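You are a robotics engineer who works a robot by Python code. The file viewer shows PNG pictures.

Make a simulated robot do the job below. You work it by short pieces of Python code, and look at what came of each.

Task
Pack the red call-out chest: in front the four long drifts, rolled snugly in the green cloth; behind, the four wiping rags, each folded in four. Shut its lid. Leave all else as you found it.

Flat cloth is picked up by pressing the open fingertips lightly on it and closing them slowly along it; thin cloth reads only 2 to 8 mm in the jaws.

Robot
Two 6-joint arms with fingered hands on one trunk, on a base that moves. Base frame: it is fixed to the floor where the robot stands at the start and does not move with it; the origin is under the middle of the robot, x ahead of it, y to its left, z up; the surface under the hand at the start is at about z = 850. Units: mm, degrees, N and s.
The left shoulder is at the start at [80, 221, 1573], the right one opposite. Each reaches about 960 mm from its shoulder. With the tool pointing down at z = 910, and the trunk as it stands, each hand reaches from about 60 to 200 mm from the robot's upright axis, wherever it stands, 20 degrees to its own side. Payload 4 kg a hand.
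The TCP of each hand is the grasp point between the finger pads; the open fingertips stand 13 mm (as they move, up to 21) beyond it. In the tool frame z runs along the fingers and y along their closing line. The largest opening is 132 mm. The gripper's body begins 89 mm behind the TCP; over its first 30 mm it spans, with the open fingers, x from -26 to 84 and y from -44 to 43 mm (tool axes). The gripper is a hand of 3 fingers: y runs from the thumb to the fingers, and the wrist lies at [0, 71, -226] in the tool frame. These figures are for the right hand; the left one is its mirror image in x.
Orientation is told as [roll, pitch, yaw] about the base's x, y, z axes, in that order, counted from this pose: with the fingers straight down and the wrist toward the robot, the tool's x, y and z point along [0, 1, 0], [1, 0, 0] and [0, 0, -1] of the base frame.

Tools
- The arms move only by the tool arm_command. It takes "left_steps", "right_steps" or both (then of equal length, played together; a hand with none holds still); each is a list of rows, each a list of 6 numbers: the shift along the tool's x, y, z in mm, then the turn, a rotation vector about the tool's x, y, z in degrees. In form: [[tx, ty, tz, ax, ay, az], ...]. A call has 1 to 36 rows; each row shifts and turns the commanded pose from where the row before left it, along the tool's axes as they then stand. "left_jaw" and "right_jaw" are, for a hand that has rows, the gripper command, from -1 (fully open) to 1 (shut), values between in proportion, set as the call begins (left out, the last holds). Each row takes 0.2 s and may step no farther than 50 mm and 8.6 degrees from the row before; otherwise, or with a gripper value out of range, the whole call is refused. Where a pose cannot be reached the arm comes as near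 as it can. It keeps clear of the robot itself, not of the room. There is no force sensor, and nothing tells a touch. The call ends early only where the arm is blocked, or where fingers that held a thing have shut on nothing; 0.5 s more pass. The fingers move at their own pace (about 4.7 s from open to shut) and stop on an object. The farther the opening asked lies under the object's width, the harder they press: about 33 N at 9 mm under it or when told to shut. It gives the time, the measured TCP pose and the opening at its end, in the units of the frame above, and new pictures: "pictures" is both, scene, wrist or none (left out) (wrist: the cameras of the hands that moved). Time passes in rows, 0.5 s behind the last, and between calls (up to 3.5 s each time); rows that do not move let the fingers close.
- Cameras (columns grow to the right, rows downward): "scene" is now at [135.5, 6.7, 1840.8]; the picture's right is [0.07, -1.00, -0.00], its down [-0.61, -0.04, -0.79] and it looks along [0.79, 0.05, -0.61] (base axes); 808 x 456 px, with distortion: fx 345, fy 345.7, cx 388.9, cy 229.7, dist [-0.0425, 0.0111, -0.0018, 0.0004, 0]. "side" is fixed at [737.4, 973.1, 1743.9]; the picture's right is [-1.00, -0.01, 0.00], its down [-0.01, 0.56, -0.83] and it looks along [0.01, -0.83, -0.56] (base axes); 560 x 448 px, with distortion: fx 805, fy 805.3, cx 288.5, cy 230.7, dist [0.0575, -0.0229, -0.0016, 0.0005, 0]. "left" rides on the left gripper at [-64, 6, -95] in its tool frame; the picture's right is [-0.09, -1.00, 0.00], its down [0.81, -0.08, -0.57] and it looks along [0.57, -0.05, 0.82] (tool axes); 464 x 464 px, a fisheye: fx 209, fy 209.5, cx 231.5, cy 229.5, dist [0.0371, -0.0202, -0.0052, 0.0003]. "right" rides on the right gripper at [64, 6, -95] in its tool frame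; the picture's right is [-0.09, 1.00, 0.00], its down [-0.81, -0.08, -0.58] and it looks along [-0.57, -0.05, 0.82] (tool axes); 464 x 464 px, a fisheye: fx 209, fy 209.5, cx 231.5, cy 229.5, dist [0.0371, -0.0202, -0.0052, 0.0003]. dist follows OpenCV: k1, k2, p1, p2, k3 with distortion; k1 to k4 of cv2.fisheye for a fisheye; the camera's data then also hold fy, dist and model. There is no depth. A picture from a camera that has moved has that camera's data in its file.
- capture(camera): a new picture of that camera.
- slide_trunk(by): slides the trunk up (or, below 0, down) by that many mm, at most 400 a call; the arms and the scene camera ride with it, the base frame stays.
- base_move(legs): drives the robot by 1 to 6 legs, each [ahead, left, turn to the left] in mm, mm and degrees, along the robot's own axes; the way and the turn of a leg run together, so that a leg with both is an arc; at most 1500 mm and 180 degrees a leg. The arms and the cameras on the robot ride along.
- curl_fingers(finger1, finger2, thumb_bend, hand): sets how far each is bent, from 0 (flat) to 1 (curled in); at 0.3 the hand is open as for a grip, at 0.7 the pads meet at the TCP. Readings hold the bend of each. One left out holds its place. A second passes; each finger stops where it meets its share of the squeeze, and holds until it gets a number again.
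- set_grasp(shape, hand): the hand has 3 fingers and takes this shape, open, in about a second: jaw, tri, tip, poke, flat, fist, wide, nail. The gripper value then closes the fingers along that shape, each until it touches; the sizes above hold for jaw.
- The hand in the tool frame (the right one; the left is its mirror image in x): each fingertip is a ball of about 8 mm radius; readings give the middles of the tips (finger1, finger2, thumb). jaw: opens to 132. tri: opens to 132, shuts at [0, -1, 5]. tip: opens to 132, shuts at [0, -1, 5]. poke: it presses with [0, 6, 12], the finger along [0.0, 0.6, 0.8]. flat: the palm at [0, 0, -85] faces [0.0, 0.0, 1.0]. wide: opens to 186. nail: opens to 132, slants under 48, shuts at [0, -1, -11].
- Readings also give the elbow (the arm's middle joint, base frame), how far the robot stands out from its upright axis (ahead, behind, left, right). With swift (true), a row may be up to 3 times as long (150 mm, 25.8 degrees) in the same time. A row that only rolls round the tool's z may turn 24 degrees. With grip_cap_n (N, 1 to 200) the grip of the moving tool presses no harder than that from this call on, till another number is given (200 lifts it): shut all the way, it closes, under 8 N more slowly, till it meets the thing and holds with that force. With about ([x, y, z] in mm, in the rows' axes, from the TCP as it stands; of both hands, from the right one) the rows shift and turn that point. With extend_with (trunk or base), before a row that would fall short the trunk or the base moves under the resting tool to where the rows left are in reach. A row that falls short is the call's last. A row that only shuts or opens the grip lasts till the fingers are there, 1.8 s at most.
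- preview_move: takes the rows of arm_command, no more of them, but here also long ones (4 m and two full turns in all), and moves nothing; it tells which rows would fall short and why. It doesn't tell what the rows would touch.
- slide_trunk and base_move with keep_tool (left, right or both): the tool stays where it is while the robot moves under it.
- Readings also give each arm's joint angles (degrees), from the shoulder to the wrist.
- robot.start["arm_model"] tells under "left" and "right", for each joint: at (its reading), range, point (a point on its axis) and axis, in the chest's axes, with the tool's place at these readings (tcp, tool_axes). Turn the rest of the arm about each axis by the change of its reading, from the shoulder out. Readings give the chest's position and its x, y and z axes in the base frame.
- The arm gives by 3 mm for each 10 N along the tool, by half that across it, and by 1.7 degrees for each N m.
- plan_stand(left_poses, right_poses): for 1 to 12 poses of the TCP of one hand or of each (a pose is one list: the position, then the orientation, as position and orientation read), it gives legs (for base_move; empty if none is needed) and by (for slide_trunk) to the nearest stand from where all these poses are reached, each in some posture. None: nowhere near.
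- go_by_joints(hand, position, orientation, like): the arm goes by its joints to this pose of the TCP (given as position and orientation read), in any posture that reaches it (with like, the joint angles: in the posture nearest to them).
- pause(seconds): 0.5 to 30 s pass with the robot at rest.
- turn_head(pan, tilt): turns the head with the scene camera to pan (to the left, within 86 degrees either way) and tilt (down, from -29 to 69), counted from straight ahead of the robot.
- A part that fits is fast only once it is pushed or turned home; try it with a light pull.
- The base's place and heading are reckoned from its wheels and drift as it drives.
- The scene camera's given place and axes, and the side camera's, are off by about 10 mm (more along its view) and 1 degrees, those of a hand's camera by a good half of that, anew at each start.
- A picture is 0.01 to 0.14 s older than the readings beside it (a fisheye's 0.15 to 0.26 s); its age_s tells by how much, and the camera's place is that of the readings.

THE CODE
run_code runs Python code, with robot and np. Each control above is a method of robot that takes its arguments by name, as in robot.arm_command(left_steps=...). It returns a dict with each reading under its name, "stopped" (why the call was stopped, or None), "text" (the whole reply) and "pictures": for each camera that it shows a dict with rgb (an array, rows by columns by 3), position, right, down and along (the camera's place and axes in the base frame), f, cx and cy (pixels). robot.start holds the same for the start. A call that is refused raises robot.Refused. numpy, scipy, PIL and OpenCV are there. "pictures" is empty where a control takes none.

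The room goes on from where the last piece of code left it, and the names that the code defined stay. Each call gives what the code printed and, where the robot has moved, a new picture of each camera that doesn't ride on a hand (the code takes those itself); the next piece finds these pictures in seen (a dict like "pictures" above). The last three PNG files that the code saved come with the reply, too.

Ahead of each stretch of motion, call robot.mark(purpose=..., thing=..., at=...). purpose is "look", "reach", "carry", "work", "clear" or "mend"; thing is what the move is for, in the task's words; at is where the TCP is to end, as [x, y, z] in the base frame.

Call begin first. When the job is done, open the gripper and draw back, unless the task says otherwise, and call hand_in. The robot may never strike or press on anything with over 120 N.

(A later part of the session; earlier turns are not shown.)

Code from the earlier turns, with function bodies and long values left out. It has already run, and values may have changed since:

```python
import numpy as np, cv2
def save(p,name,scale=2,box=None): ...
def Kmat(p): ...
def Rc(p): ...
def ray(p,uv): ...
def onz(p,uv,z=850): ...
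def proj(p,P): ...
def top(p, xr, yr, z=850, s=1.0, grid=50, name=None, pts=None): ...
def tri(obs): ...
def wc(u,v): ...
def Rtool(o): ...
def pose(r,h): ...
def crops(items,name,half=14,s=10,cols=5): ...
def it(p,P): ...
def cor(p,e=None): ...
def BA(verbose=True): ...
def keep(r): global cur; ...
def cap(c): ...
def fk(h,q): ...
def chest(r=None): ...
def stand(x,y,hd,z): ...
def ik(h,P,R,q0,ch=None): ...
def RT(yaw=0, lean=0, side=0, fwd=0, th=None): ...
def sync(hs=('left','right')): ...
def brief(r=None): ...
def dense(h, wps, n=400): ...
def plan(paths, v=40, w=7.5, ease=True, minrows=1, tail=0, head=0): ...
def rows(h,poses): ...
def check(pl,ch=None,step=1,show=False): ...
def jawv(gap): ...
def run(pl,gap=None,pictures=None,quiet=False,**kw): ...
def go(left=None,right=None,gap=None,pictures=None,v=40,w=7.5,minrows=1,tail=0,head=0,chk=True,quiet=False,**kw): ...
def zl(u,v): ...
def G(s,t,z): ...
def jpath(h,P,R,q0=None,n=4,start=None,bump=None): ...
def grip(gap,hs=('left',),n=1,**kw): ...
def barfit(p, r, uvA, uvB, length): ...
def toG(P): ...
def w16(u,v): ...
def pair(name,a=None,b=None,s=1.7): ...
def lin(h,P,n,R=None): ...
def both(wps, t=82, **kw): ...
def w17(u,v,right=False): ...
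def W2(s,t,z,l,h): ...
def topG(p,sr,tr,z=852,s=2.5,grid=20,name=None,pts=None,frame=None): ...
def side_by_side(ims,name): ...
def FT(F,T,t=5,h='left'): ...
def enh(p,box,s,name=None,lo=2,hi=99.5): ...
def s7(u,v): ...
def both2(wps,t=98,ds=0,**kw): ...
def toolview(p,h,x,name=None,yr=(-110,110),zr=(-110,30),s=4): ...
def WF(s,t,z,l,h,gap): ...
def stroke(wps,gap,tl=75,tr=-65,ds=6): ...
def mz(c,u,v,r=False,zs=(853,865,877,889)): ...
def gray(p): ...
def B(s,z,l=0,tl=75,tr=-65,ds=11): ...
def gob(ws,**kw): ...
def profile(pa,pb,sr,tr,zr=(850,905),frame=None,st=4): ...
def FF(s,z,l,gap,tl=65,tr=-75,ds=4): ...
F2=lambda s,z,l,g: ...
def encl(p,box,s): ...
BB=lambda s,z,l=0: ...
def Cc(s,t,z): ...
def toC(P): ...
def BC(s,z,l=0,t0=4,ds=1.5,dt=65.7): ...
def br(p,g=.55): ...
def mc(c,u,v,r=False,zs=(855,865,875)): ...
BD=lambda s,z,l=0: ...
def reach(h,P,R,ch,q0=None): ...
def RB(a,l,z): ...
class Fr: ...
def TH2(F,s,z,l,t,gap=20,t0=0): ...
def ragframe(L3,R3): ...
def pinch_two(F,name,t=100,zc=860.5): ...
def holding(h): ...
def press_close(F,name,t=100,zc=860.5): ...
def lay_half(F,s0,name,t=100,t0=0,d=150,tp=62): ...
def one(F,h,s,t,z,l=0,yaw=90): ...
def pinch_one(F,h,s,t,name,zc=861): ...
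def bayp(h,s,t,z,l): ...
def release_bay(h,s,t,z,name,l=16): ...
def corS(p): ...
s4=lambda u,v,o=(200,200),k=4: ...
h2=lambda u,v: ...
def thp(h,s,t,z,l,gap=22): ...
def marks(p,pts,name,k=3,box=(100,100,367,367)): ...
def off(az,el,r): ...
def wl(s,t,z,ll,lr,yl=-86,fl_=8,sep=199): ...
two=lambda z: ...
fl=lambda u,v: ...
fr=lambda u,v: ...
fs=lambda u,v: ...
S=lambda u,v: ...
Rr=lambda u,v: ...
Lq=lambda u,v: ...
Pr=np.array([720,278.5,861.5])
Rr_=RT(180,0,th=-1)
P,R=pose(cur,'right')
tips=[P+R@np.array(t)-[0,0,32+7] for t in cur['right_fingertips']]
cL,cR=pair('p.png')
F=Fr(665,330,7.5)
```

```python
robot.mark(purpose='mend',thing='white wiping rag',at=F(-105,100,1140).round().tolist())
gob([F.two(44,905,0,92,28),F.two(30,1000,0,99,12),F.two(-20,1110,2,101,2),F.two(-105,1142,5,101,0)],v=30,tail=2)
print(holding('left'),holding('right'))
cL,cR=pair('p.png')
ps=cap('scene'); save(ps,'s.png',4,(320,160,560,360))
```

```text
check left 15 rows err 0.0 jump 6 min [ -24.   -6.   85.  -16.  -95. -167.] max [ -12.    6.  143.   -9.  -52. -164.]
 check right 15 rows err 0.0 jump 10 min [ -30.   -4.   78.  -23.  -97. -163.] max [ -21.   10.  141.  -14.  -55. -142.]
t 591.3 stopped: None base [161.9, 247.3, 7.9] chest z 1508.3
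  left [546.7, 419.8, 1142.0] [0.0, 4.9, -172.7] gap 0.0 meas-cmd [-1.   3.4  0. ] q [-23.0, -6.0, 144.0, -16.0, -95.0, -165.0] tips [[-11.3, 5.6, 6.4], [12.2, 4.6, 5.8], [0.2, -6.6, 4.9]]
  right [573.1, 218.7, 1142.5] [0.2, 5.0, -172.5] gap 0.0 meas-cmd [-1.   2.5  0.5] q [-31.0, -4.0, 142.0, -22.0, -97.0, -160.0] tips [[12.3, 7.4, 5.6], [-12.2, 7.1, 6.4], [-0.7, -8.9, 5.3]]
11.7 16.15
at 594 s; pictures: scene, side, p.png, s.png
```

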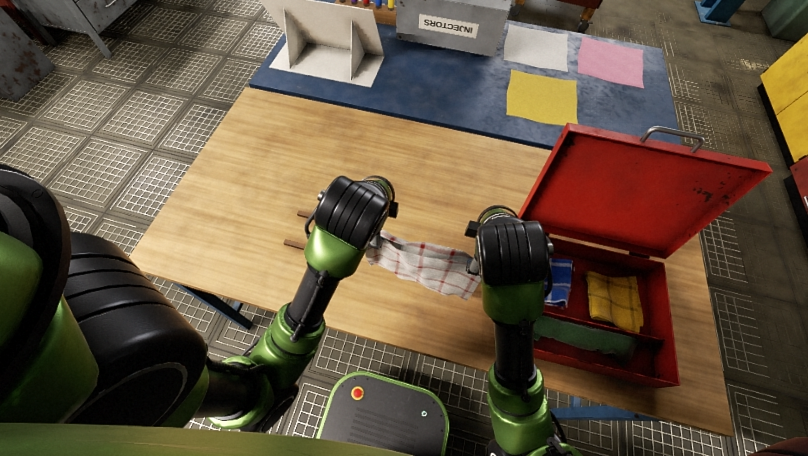

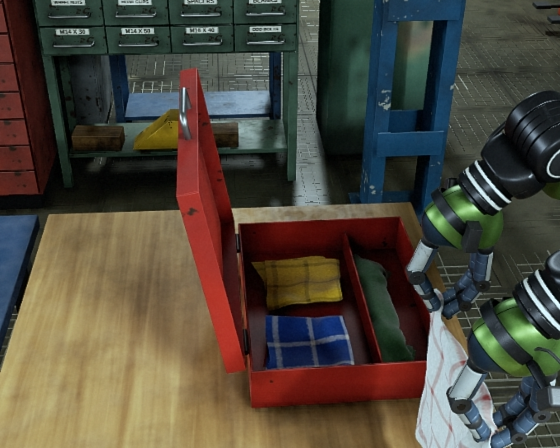

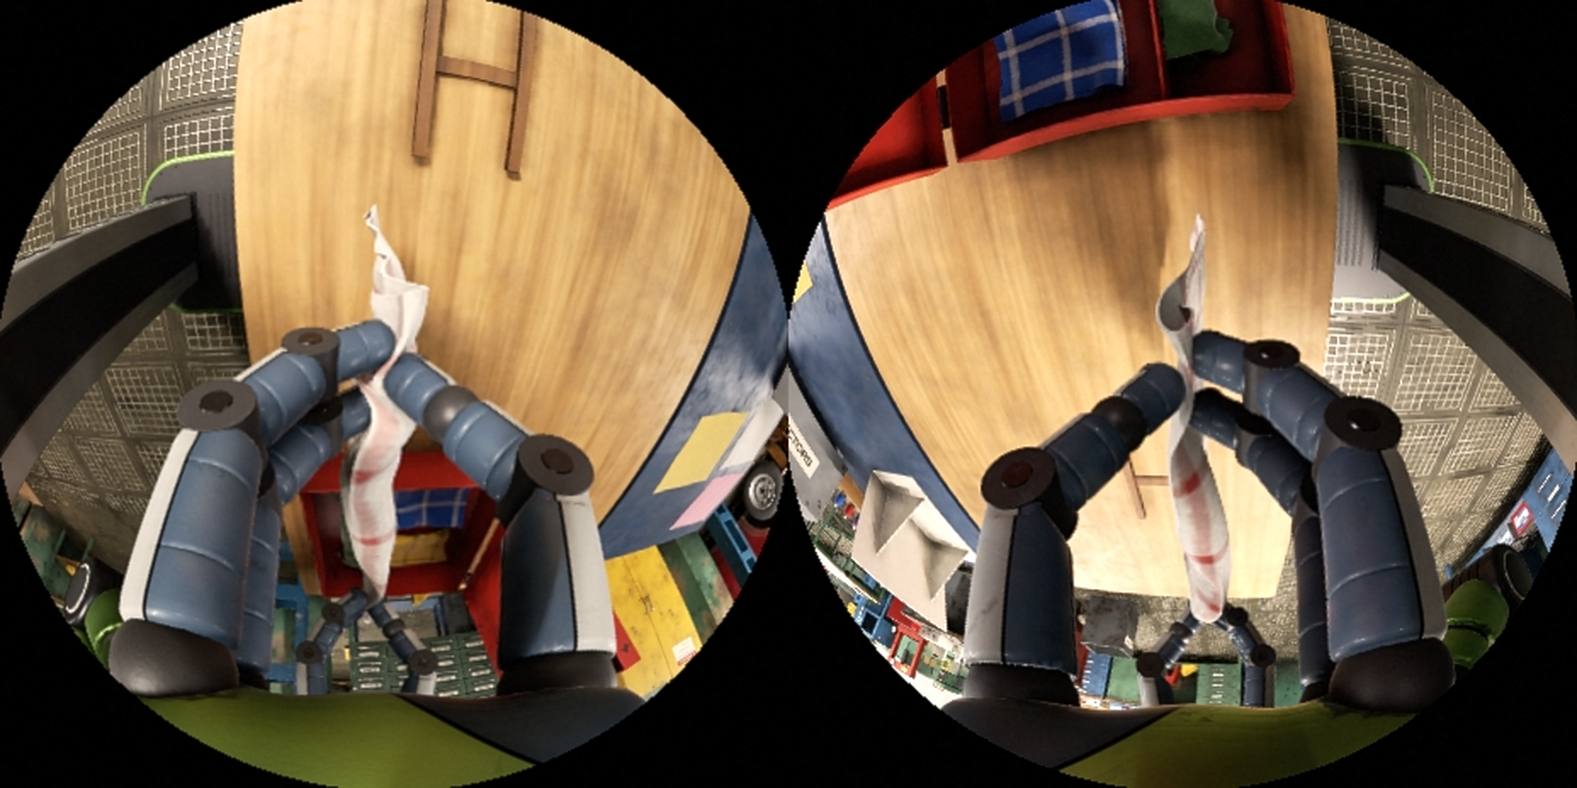

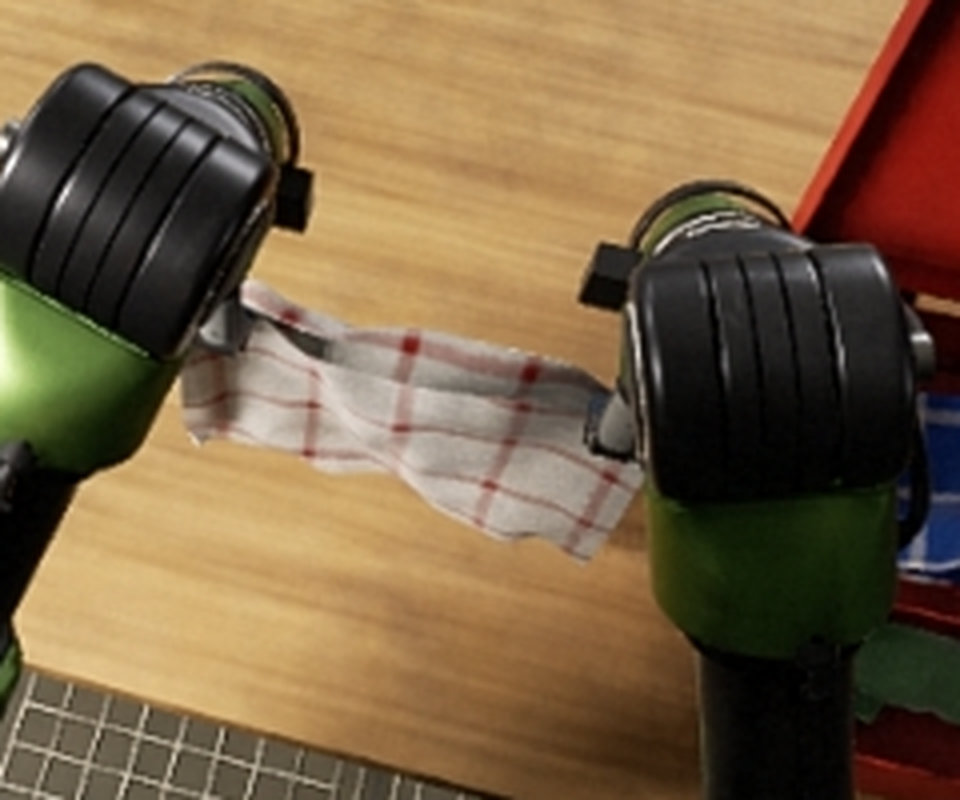

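```python
S=lambda u,v:s4(u,v,(320,160),4)
a=tri([(cor(ps),S(197,444)),(cor(cL),w17(372,207))]); b=tri([(cor(ps),S(585,561)),(cor(cR),w17(1199,214,True))])
print(a,F.to(a[0])); print(b,F.to(b[0]))
pd=cap('side'); save(pd,'d.png',5,(380,280,560,448))
save(cL,'l.png',5,(170,100,300,360)); save(cR,'r.png',5,(170,100,300,380))
```

```text
(array([545.8637011 , 445.47884996, 920.70229903]), [array([-2. ,  0.8]), array([2. , 3.1])]) [-103.04405678  130.04131984  920.70229903]
(array([579.94816531, 192.81596809, 910.21309122]), [array([-0.3, -0.5]), array([ 0.6, -0.7])]) [-102.23031377 -124.90891137  910.21309122]
at 595 s; pictures: d.png, l.png, r.png
```

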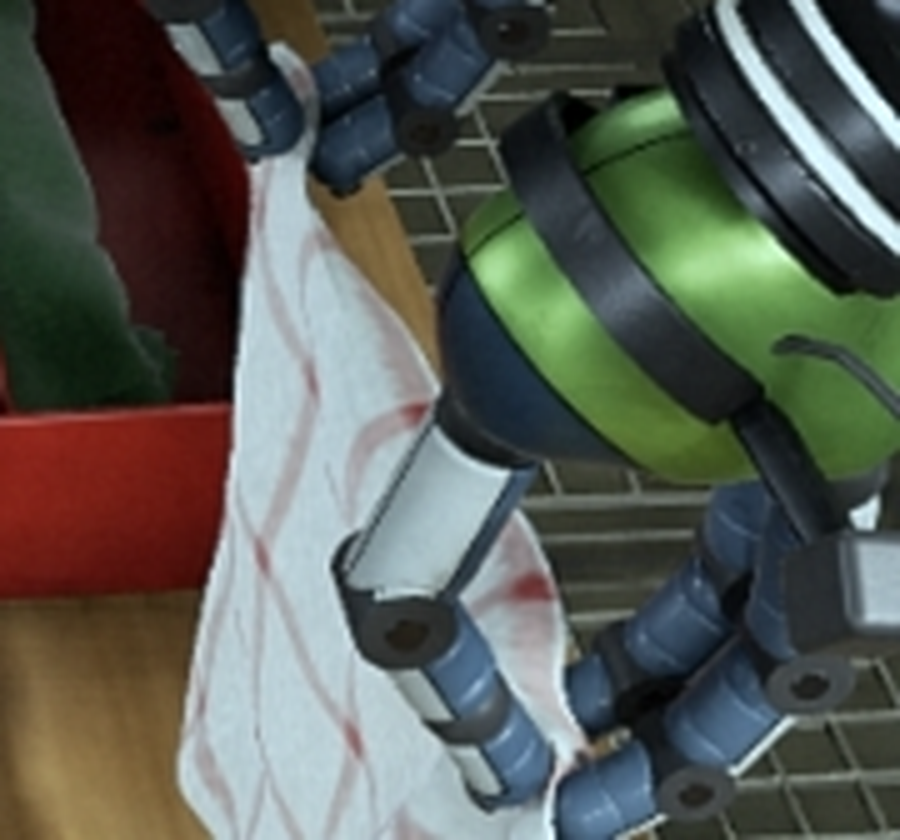

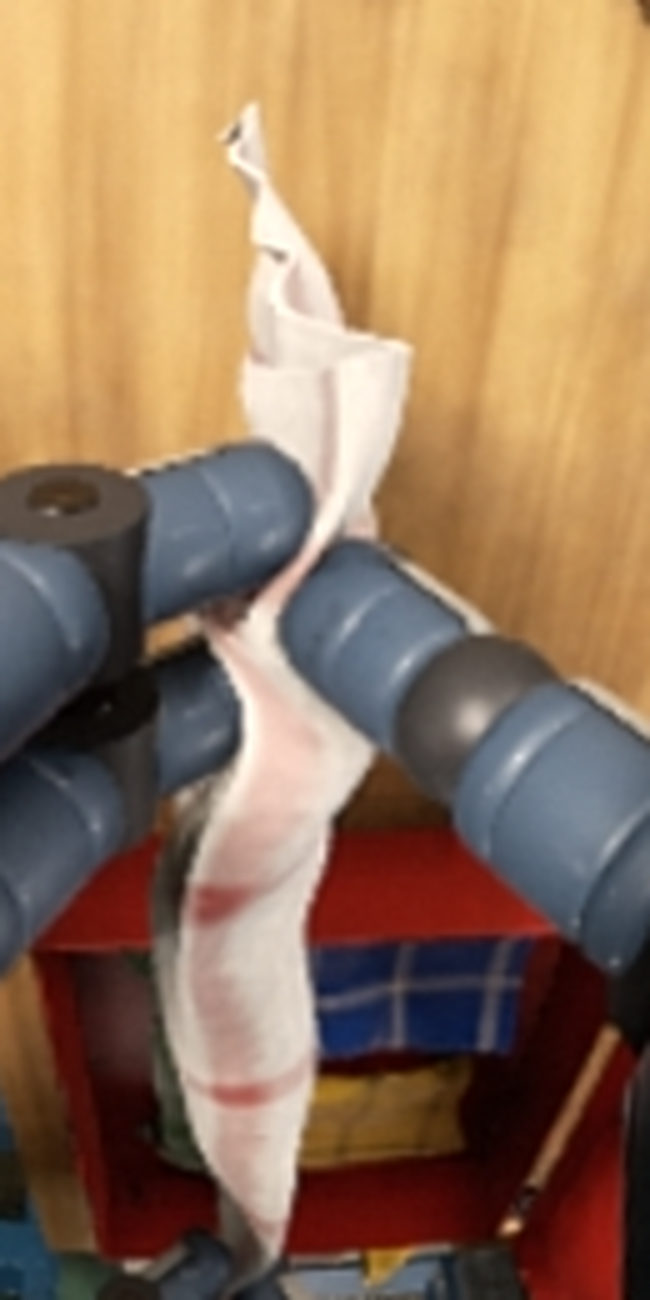

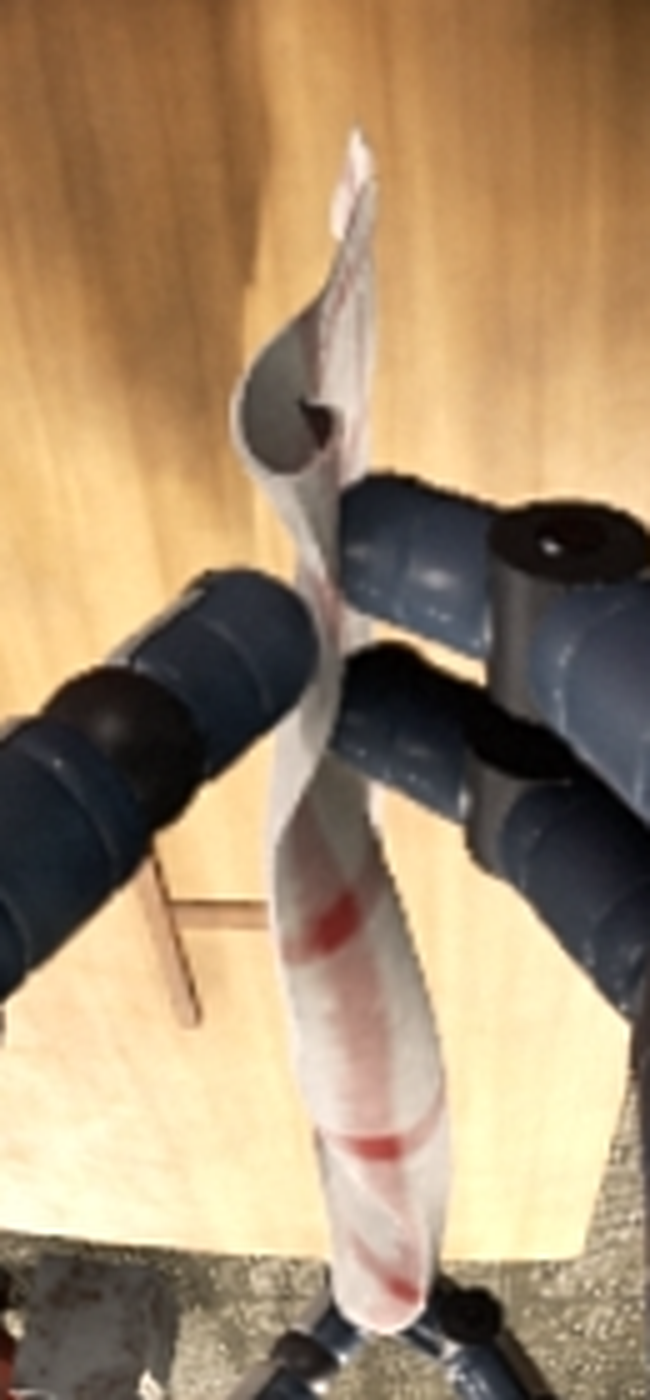

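```python
robot.mark(purpose='mend',thing='white wiping rag',at=F(132,106,874).round().tolist())
w=lambda s,z,l:F.two(s,z,l,106)
gob([w(-104,1105,3),w(-88,1072,1),w(-35,1018,-3),w(25,960,-7),w(85,905,-11),w(132,874,-12)],v=18,tail=1)
print(holding('left'),holding('right'))
cL,cR=pair('p.png')
ps=cap('scene'); save(ps,'s.png',4,(320,140,560,340))
```

```text
check left 23 rows err 0.0 jump 7 min [ -23.   -9.   50.  -16.  -94. -167.] max [ -10.   30.  142.   -6.  -53. -164.]
 check right 23 rows err 0.0 jump 8 min [ -29.   -7.   48.  -20.  -95. -163.] max [ -13.   31.  141.   -8.  -53. -159.]
t 599.9 stopped: None base [161.9, 247.3, 7.9] chest z 1508.3
  left [781.4, 454.4, 874.1] [0.1, -11.9, -172.7] gap 0.0 meas-cmd [-0.6  2.1  0.1] q [-10.0, 28.0, 54.0, -6.0, -54.0, -168.0] tips [[-11.3, 5.6, 6.4], [12.2, 4.6, 5.8], [0.2, -6.6, 4.9]]
  right [809.2, 244.4, 874.5] [0.2, -11.8, -172.4] gap 0.0 meas-cmd [-0.5  2.3  0.5] q [-14.0, 29.0, 52.0, -8.0, -54.0, -163.0] tips [[12.3, 7.4, 5.6], [-12.2, 7.1, 6.4], [-0.7, -8.9, 5.3]]
11.7 16.15
at 600 s; pictures: scene, side, p.png, s.png
```

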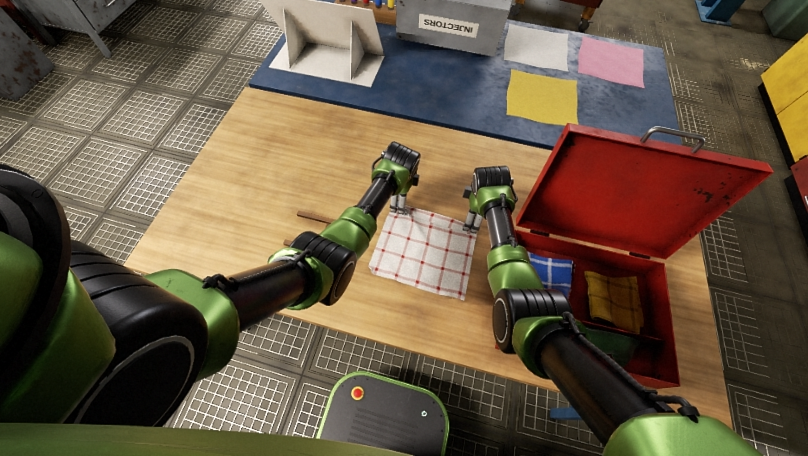

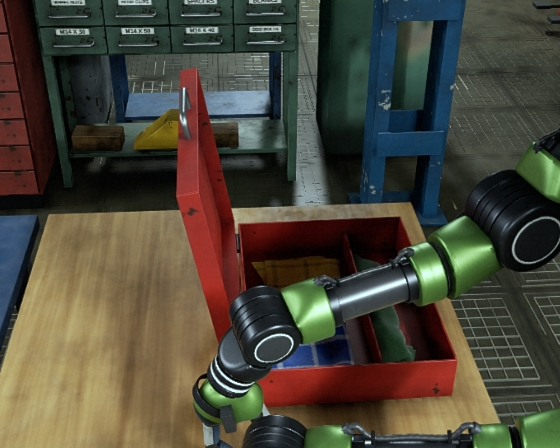

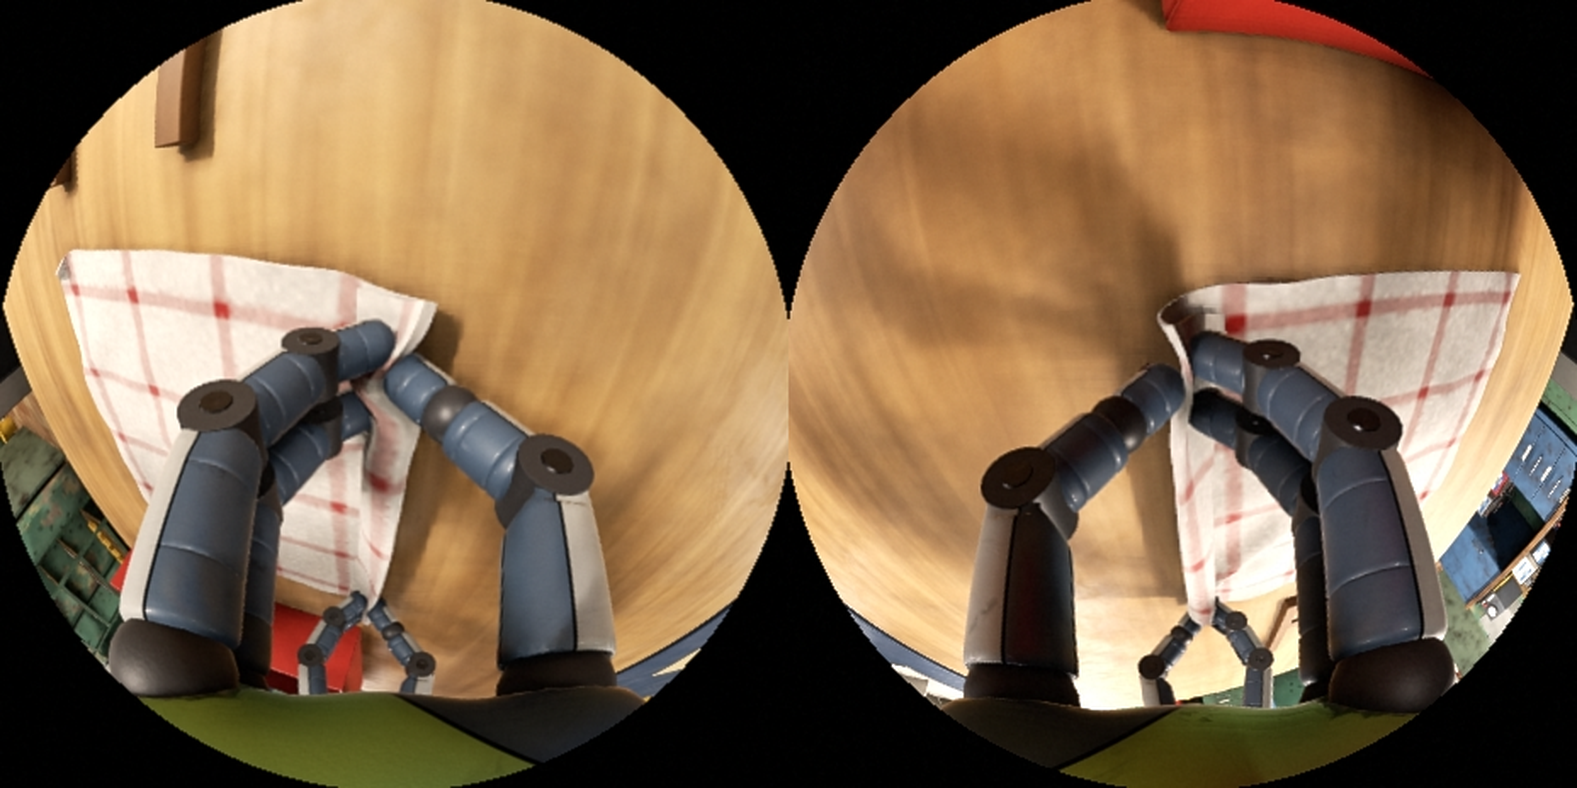

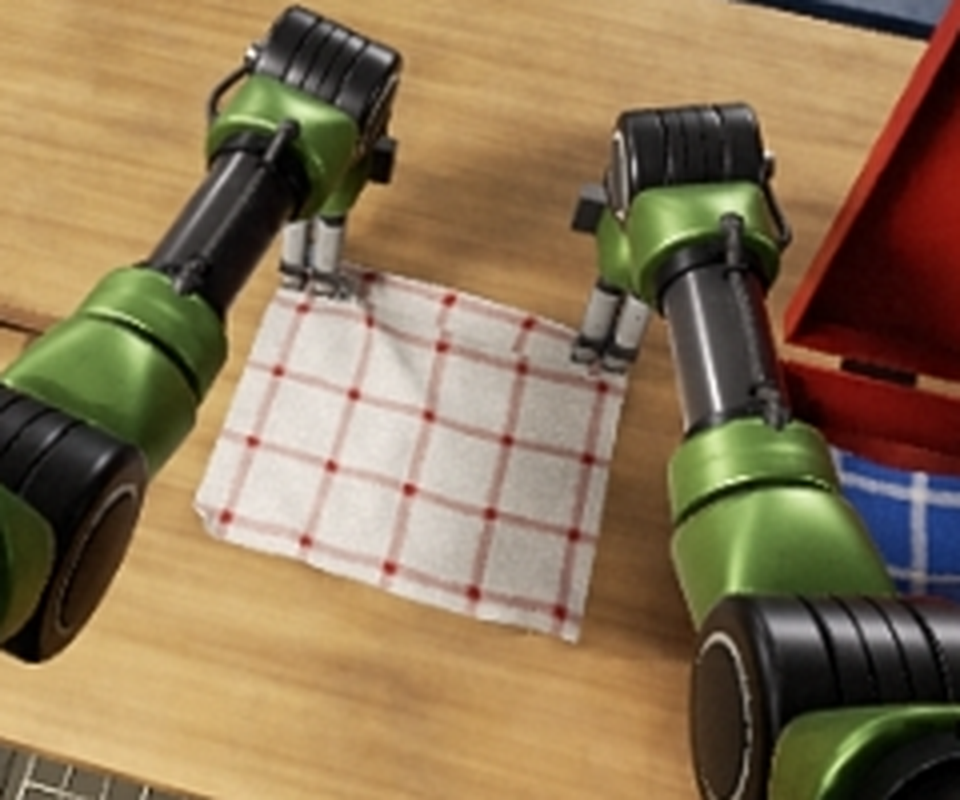

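```python
robot.mark(purpose='mend',thing='white wiping rag',at=F(128,106,872).round().tolist())
pl={h:[F.two(s,z,l,106)[i] for s,z,l in[(132,873,-11),(132,872,-9),(132,871,-7),(131,871,-5),(130,871,-3),(129,871,-1),(128,871,1),(127,871,3),(126,871,5)]] for i,h in enumerate(('left','right'))}
run(pl,gap=50)
cL,cR=pair('p.png')
ps=cap('scene'); topG(ps,(-140,200),(-170,170),853,2.6,20,'t.png',frame=F.f)
```

```text
t 602.4 stopped: None base [161.9, 247.3, 7.9] chest z 1508.3
  left [775.7, 453.4, 871.0] [0.2, 4.8, -172.7] gap 49.8 meas-cmd [-0.4  1.9  0. ] q [-12.0, 15.0, 70.0, -12.0, -42.0, -163.0] tips [[-12.1, 33.0, 4.8], [12.0, 32.5, 5.6], [-0.1, -34.3, 4.0]]
  right [803.3, 243.5, 871.3] [0.0, 4.7, -172.4] gap 50.3 meas-cmd [-0.5  2.1  0.3] q [-16.0, 16.0, 68.0, -17.0, -42.0, -156.0] tips [[11.8, 33.0, 5.3], [-12.3, 32.7, 5.6], [-0.1, -34.0, 4.9]]
at 602 s; pictures: scene, side, p.png, t.png
```

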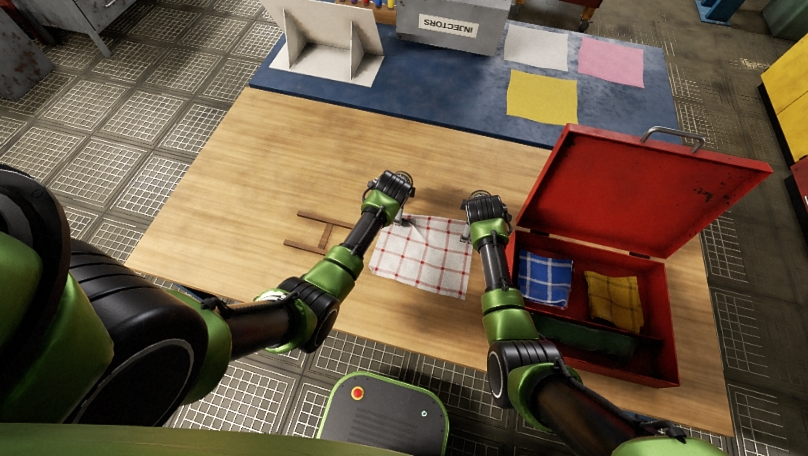

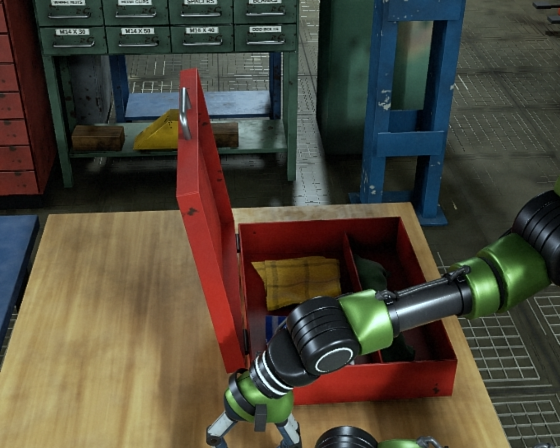

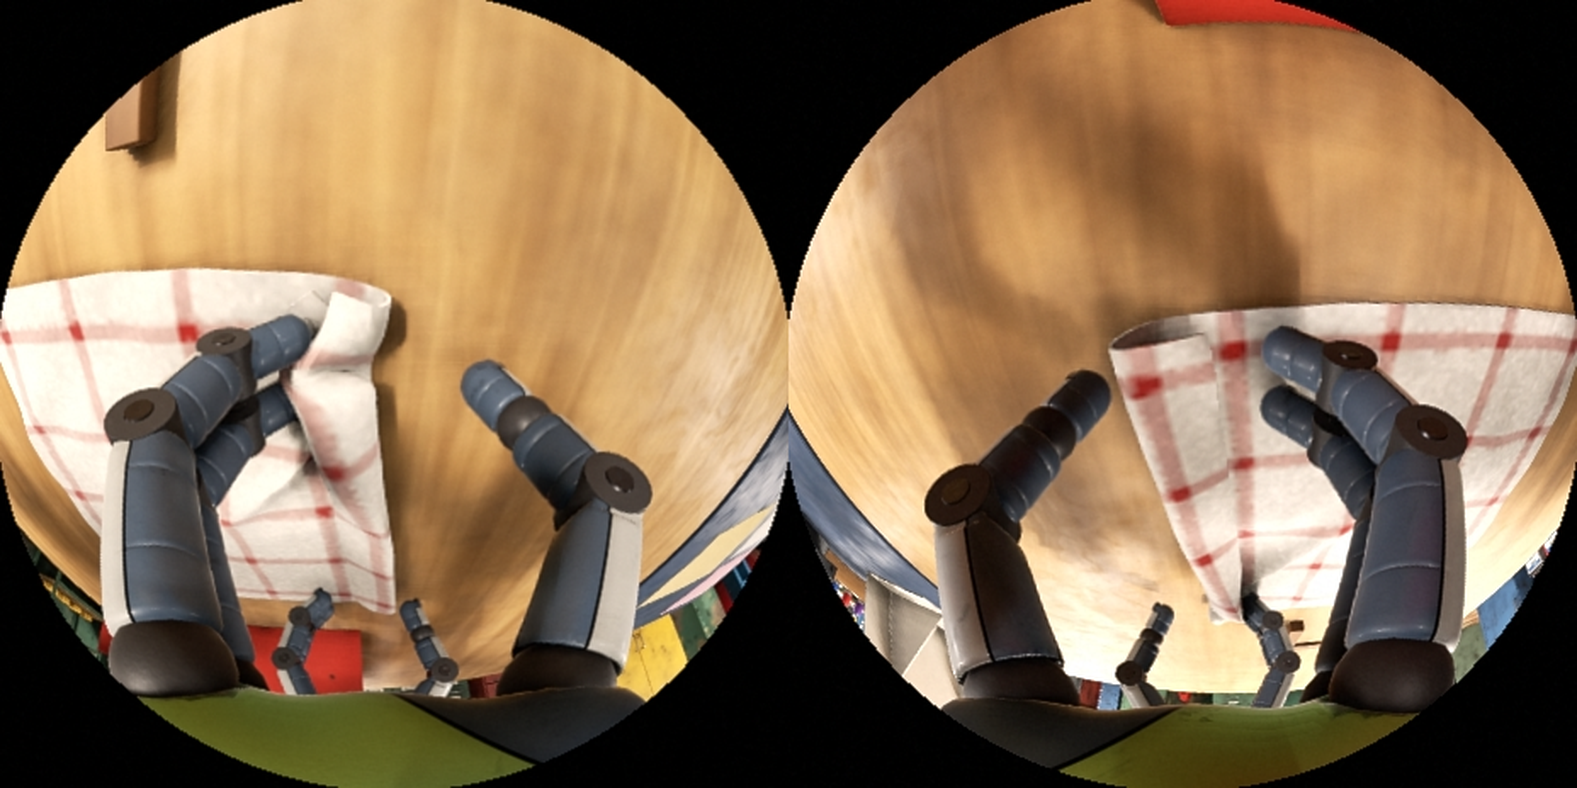

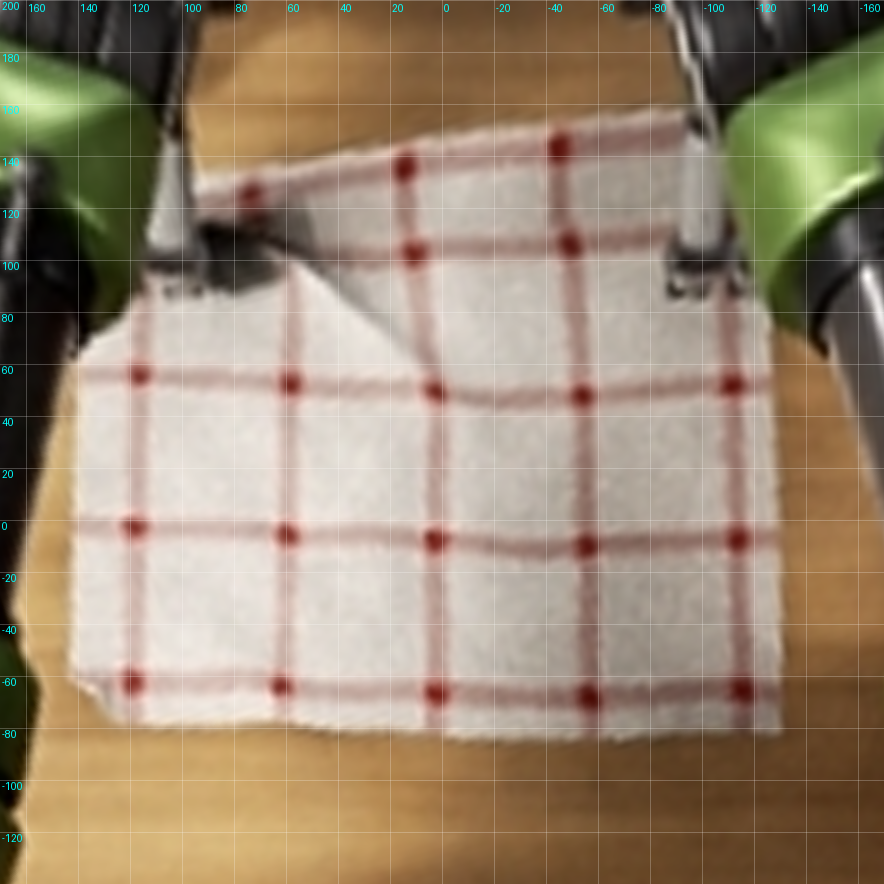

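```python
save(cL,'l.png',6,(110,140,270,290)); save(cR,'r.png',6,(170,160,330,310))
save(ps,'s.png',9,(380,195,480,250))
for h in('left','right'):
    P,R=pose(cur,h); print(h,[F.to(P+R@np.array(t)).round(1).tolist() for t in cur[h+'_fingertips']])
```

```text
left [[93.4, 120.1, 863.4], [93.9, 96.0, 862.7], [160.4, 107.9, 869.9]]
right [[93.4, -115.7, 863.3], [93.7, -91.6, 863.0], [160.1, -103.7, 869.2]]
at 602 s; pictures: l.png, r.png, s.png
```

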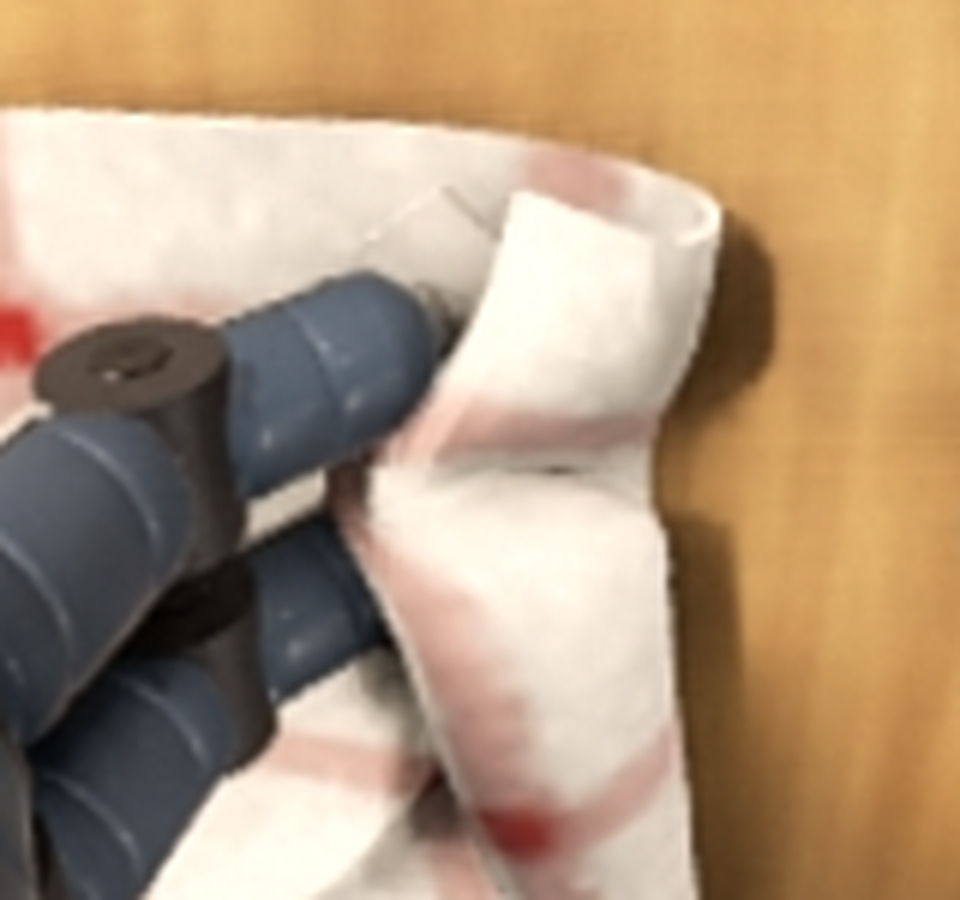

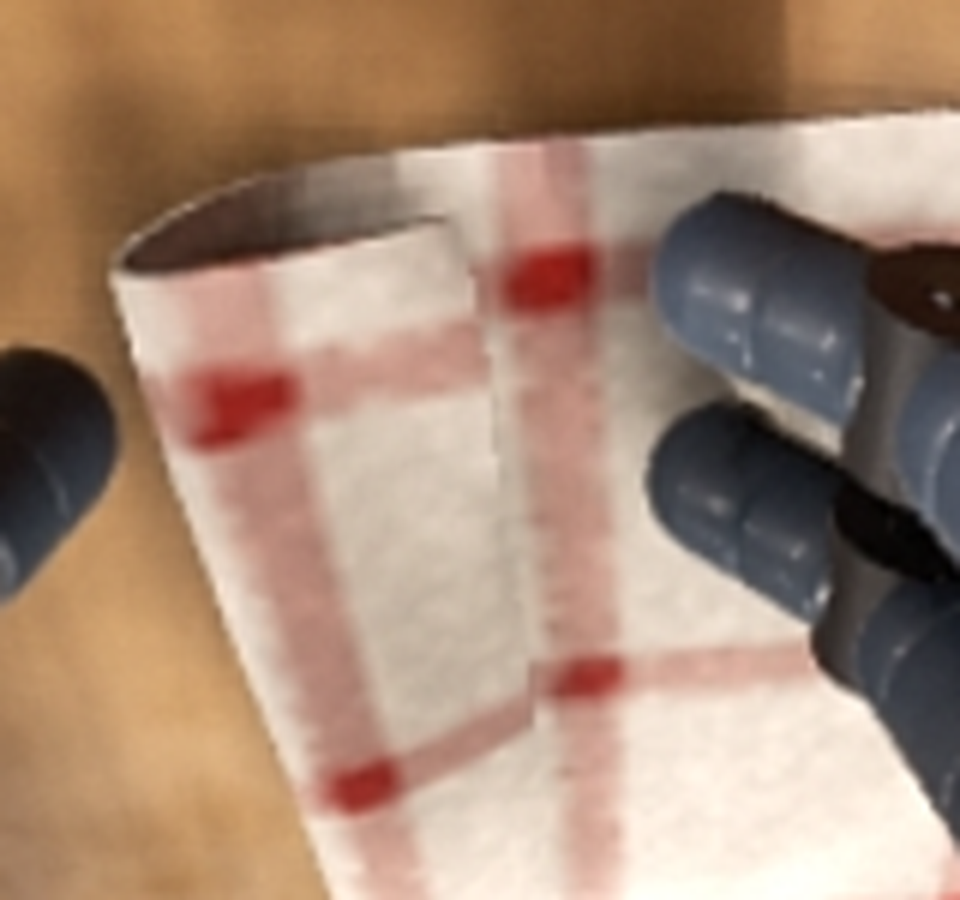

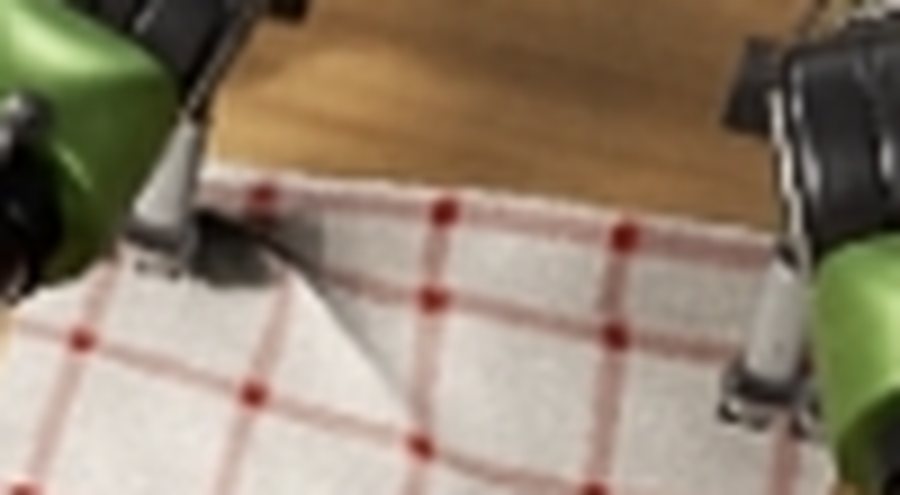

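```python
robot.mark(purpose='mend',thing='white wiping rag',at=F(190,106,869).round().tolist())
w=lambda s,z,l:F.two(s,z,l,106)
gob([w(136,868.8,5),w(190,869,6)],v=12)
cL,cR=pair('p.png')
ps=cap('scene'); topG(ps,(-100,240),(-170,170),853,2.6,20,'t.png',frame=F.f)
```

```text
check left 7 rows err 0.0 jump 4 min [ -12.   17.   50.  -14.  -40. -162.] max [ -11.   28.   67.  -13.  -33. -161.]
 check right 7 rows err 0.0 jump 4 min [ -15.   18.   47.  -19.  -41. -156.] max [ -14.   29.   65.  -17.  -33. -154.]
t 604.3 stopped: None base [161.9, 247.3, 7.9] chest z 1508.2
  left [839.0, 462.5, 869.3] [0.1, 5.6, -172.6] gap 50.5 meas-cmd [-0.5  2.6  0.3] q [-10.0, 27.0, 52.0, -13.0, -34.0, -162.0] tips [[-12.1, 33.0, 4.8], [12.0, 32.5, 5.6], [-0.1, -34.3, 4.0]]
  right [866.7, 251.2, 869.0] [0.2, 5.8, -172.4] gap 50.3 meas-cmd [-0.5  1.5  0. ] q [-14.0, 28.0, 50.0, -18.0, -34.0, -155.0] tips [[11.8, 33.0, 5.3], [-12.3, 32.7, 5.6], [-0.1, -34.0, 4.9]]
at 604 s; pictures: scene, side, p.png, t.png
```

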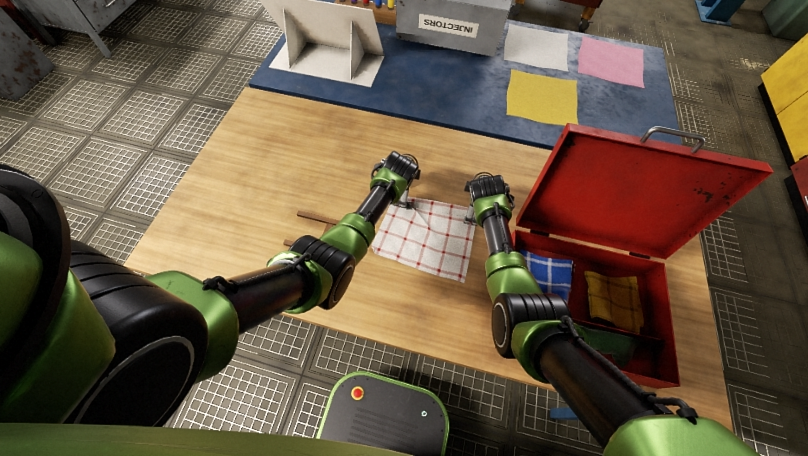

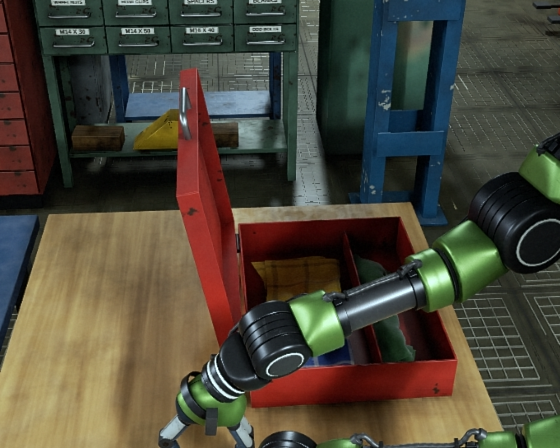

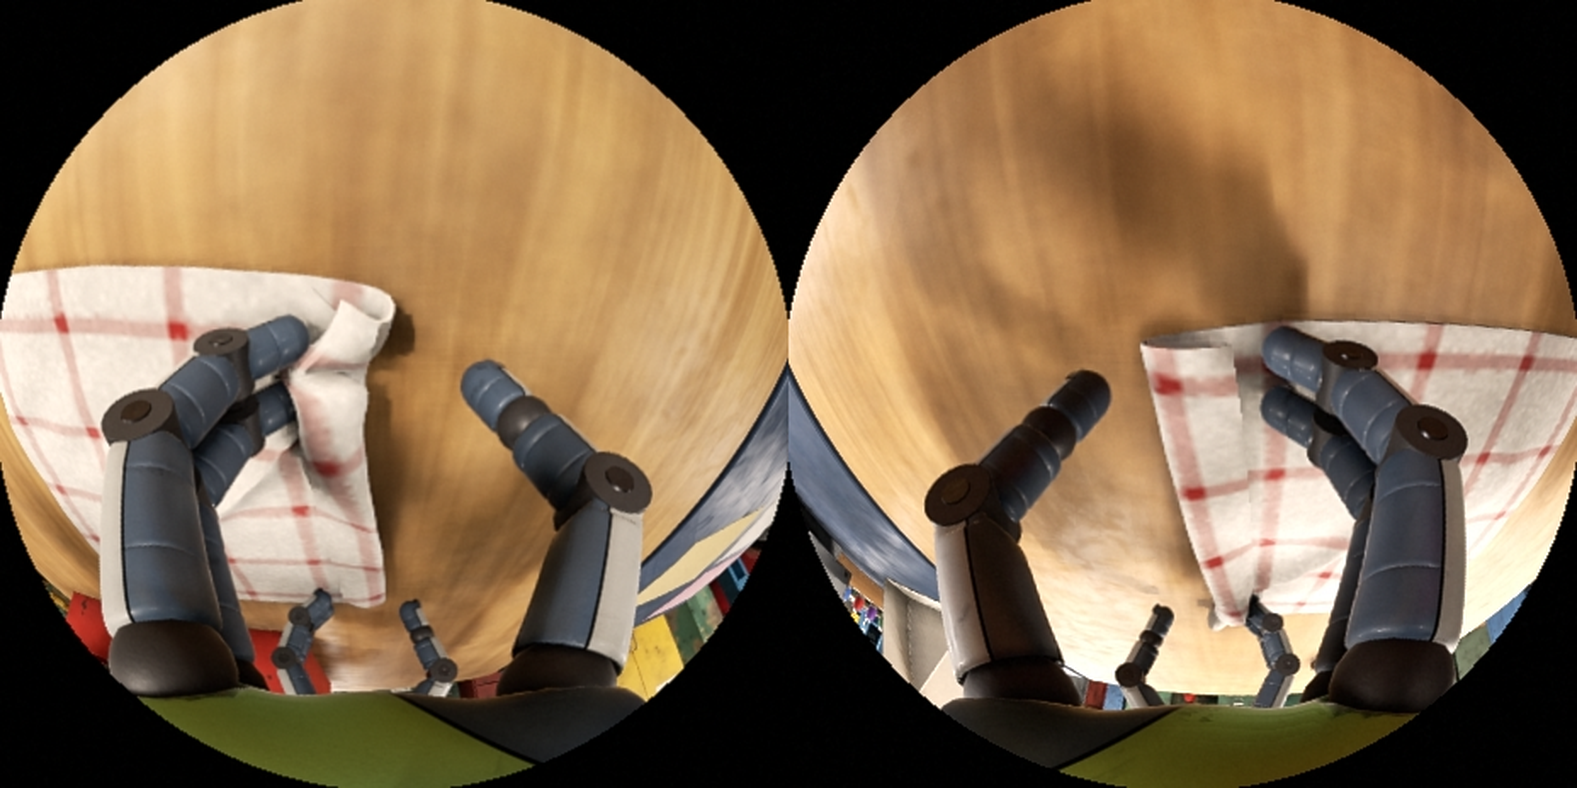

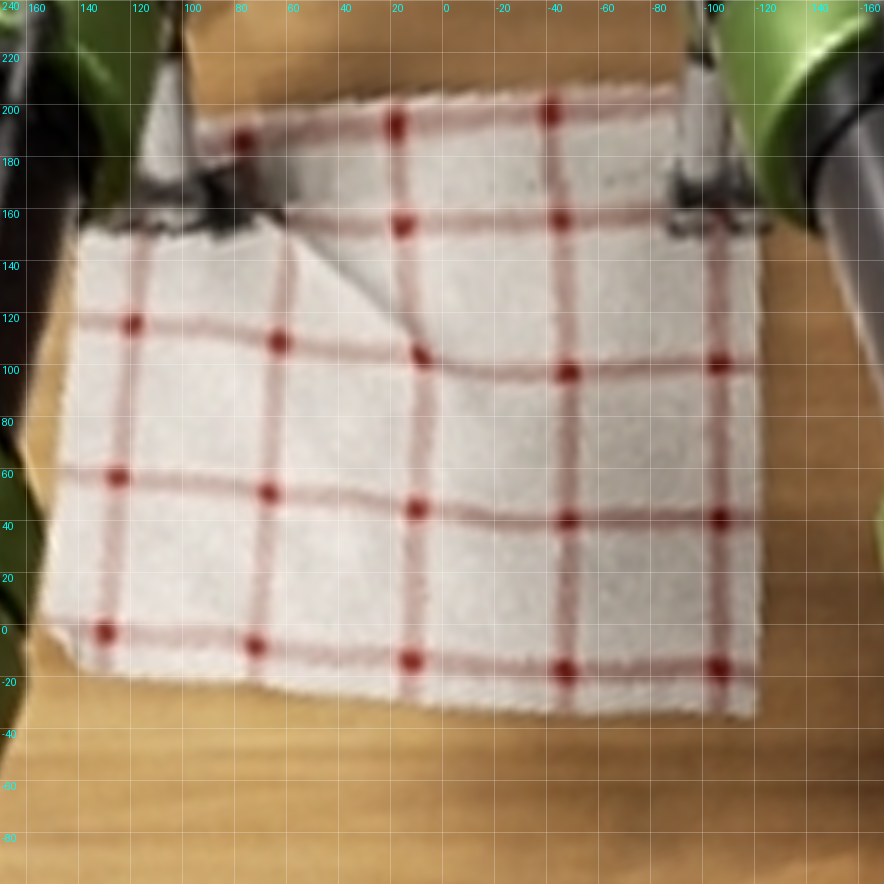

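```python
save(cL,'l.png',7,(130,145,260,290)); save(cR,'r.png',6,(170,160,330,310))
pd=cap('side'); save(pd,'d.png',5,(120,340,300,448))
for h in('left','right'):
    P,R=pose(cur,h); print(h,[F.to(P+R@np.array(t)).round(1).tolist() for t in cur[h+'_fingertips']])
```

```text
left [[157.5, 120.8, 861.3], [158.0, 96.7, 860.6], [224.3, 108.7, 868.7]]
right [[157.4, -116.3, 860.4], [157.7, -92.2, 860.1], [224.0, -104.3, 867.6]]
at 604 s; pictures: l.png, r.png, d.png
```

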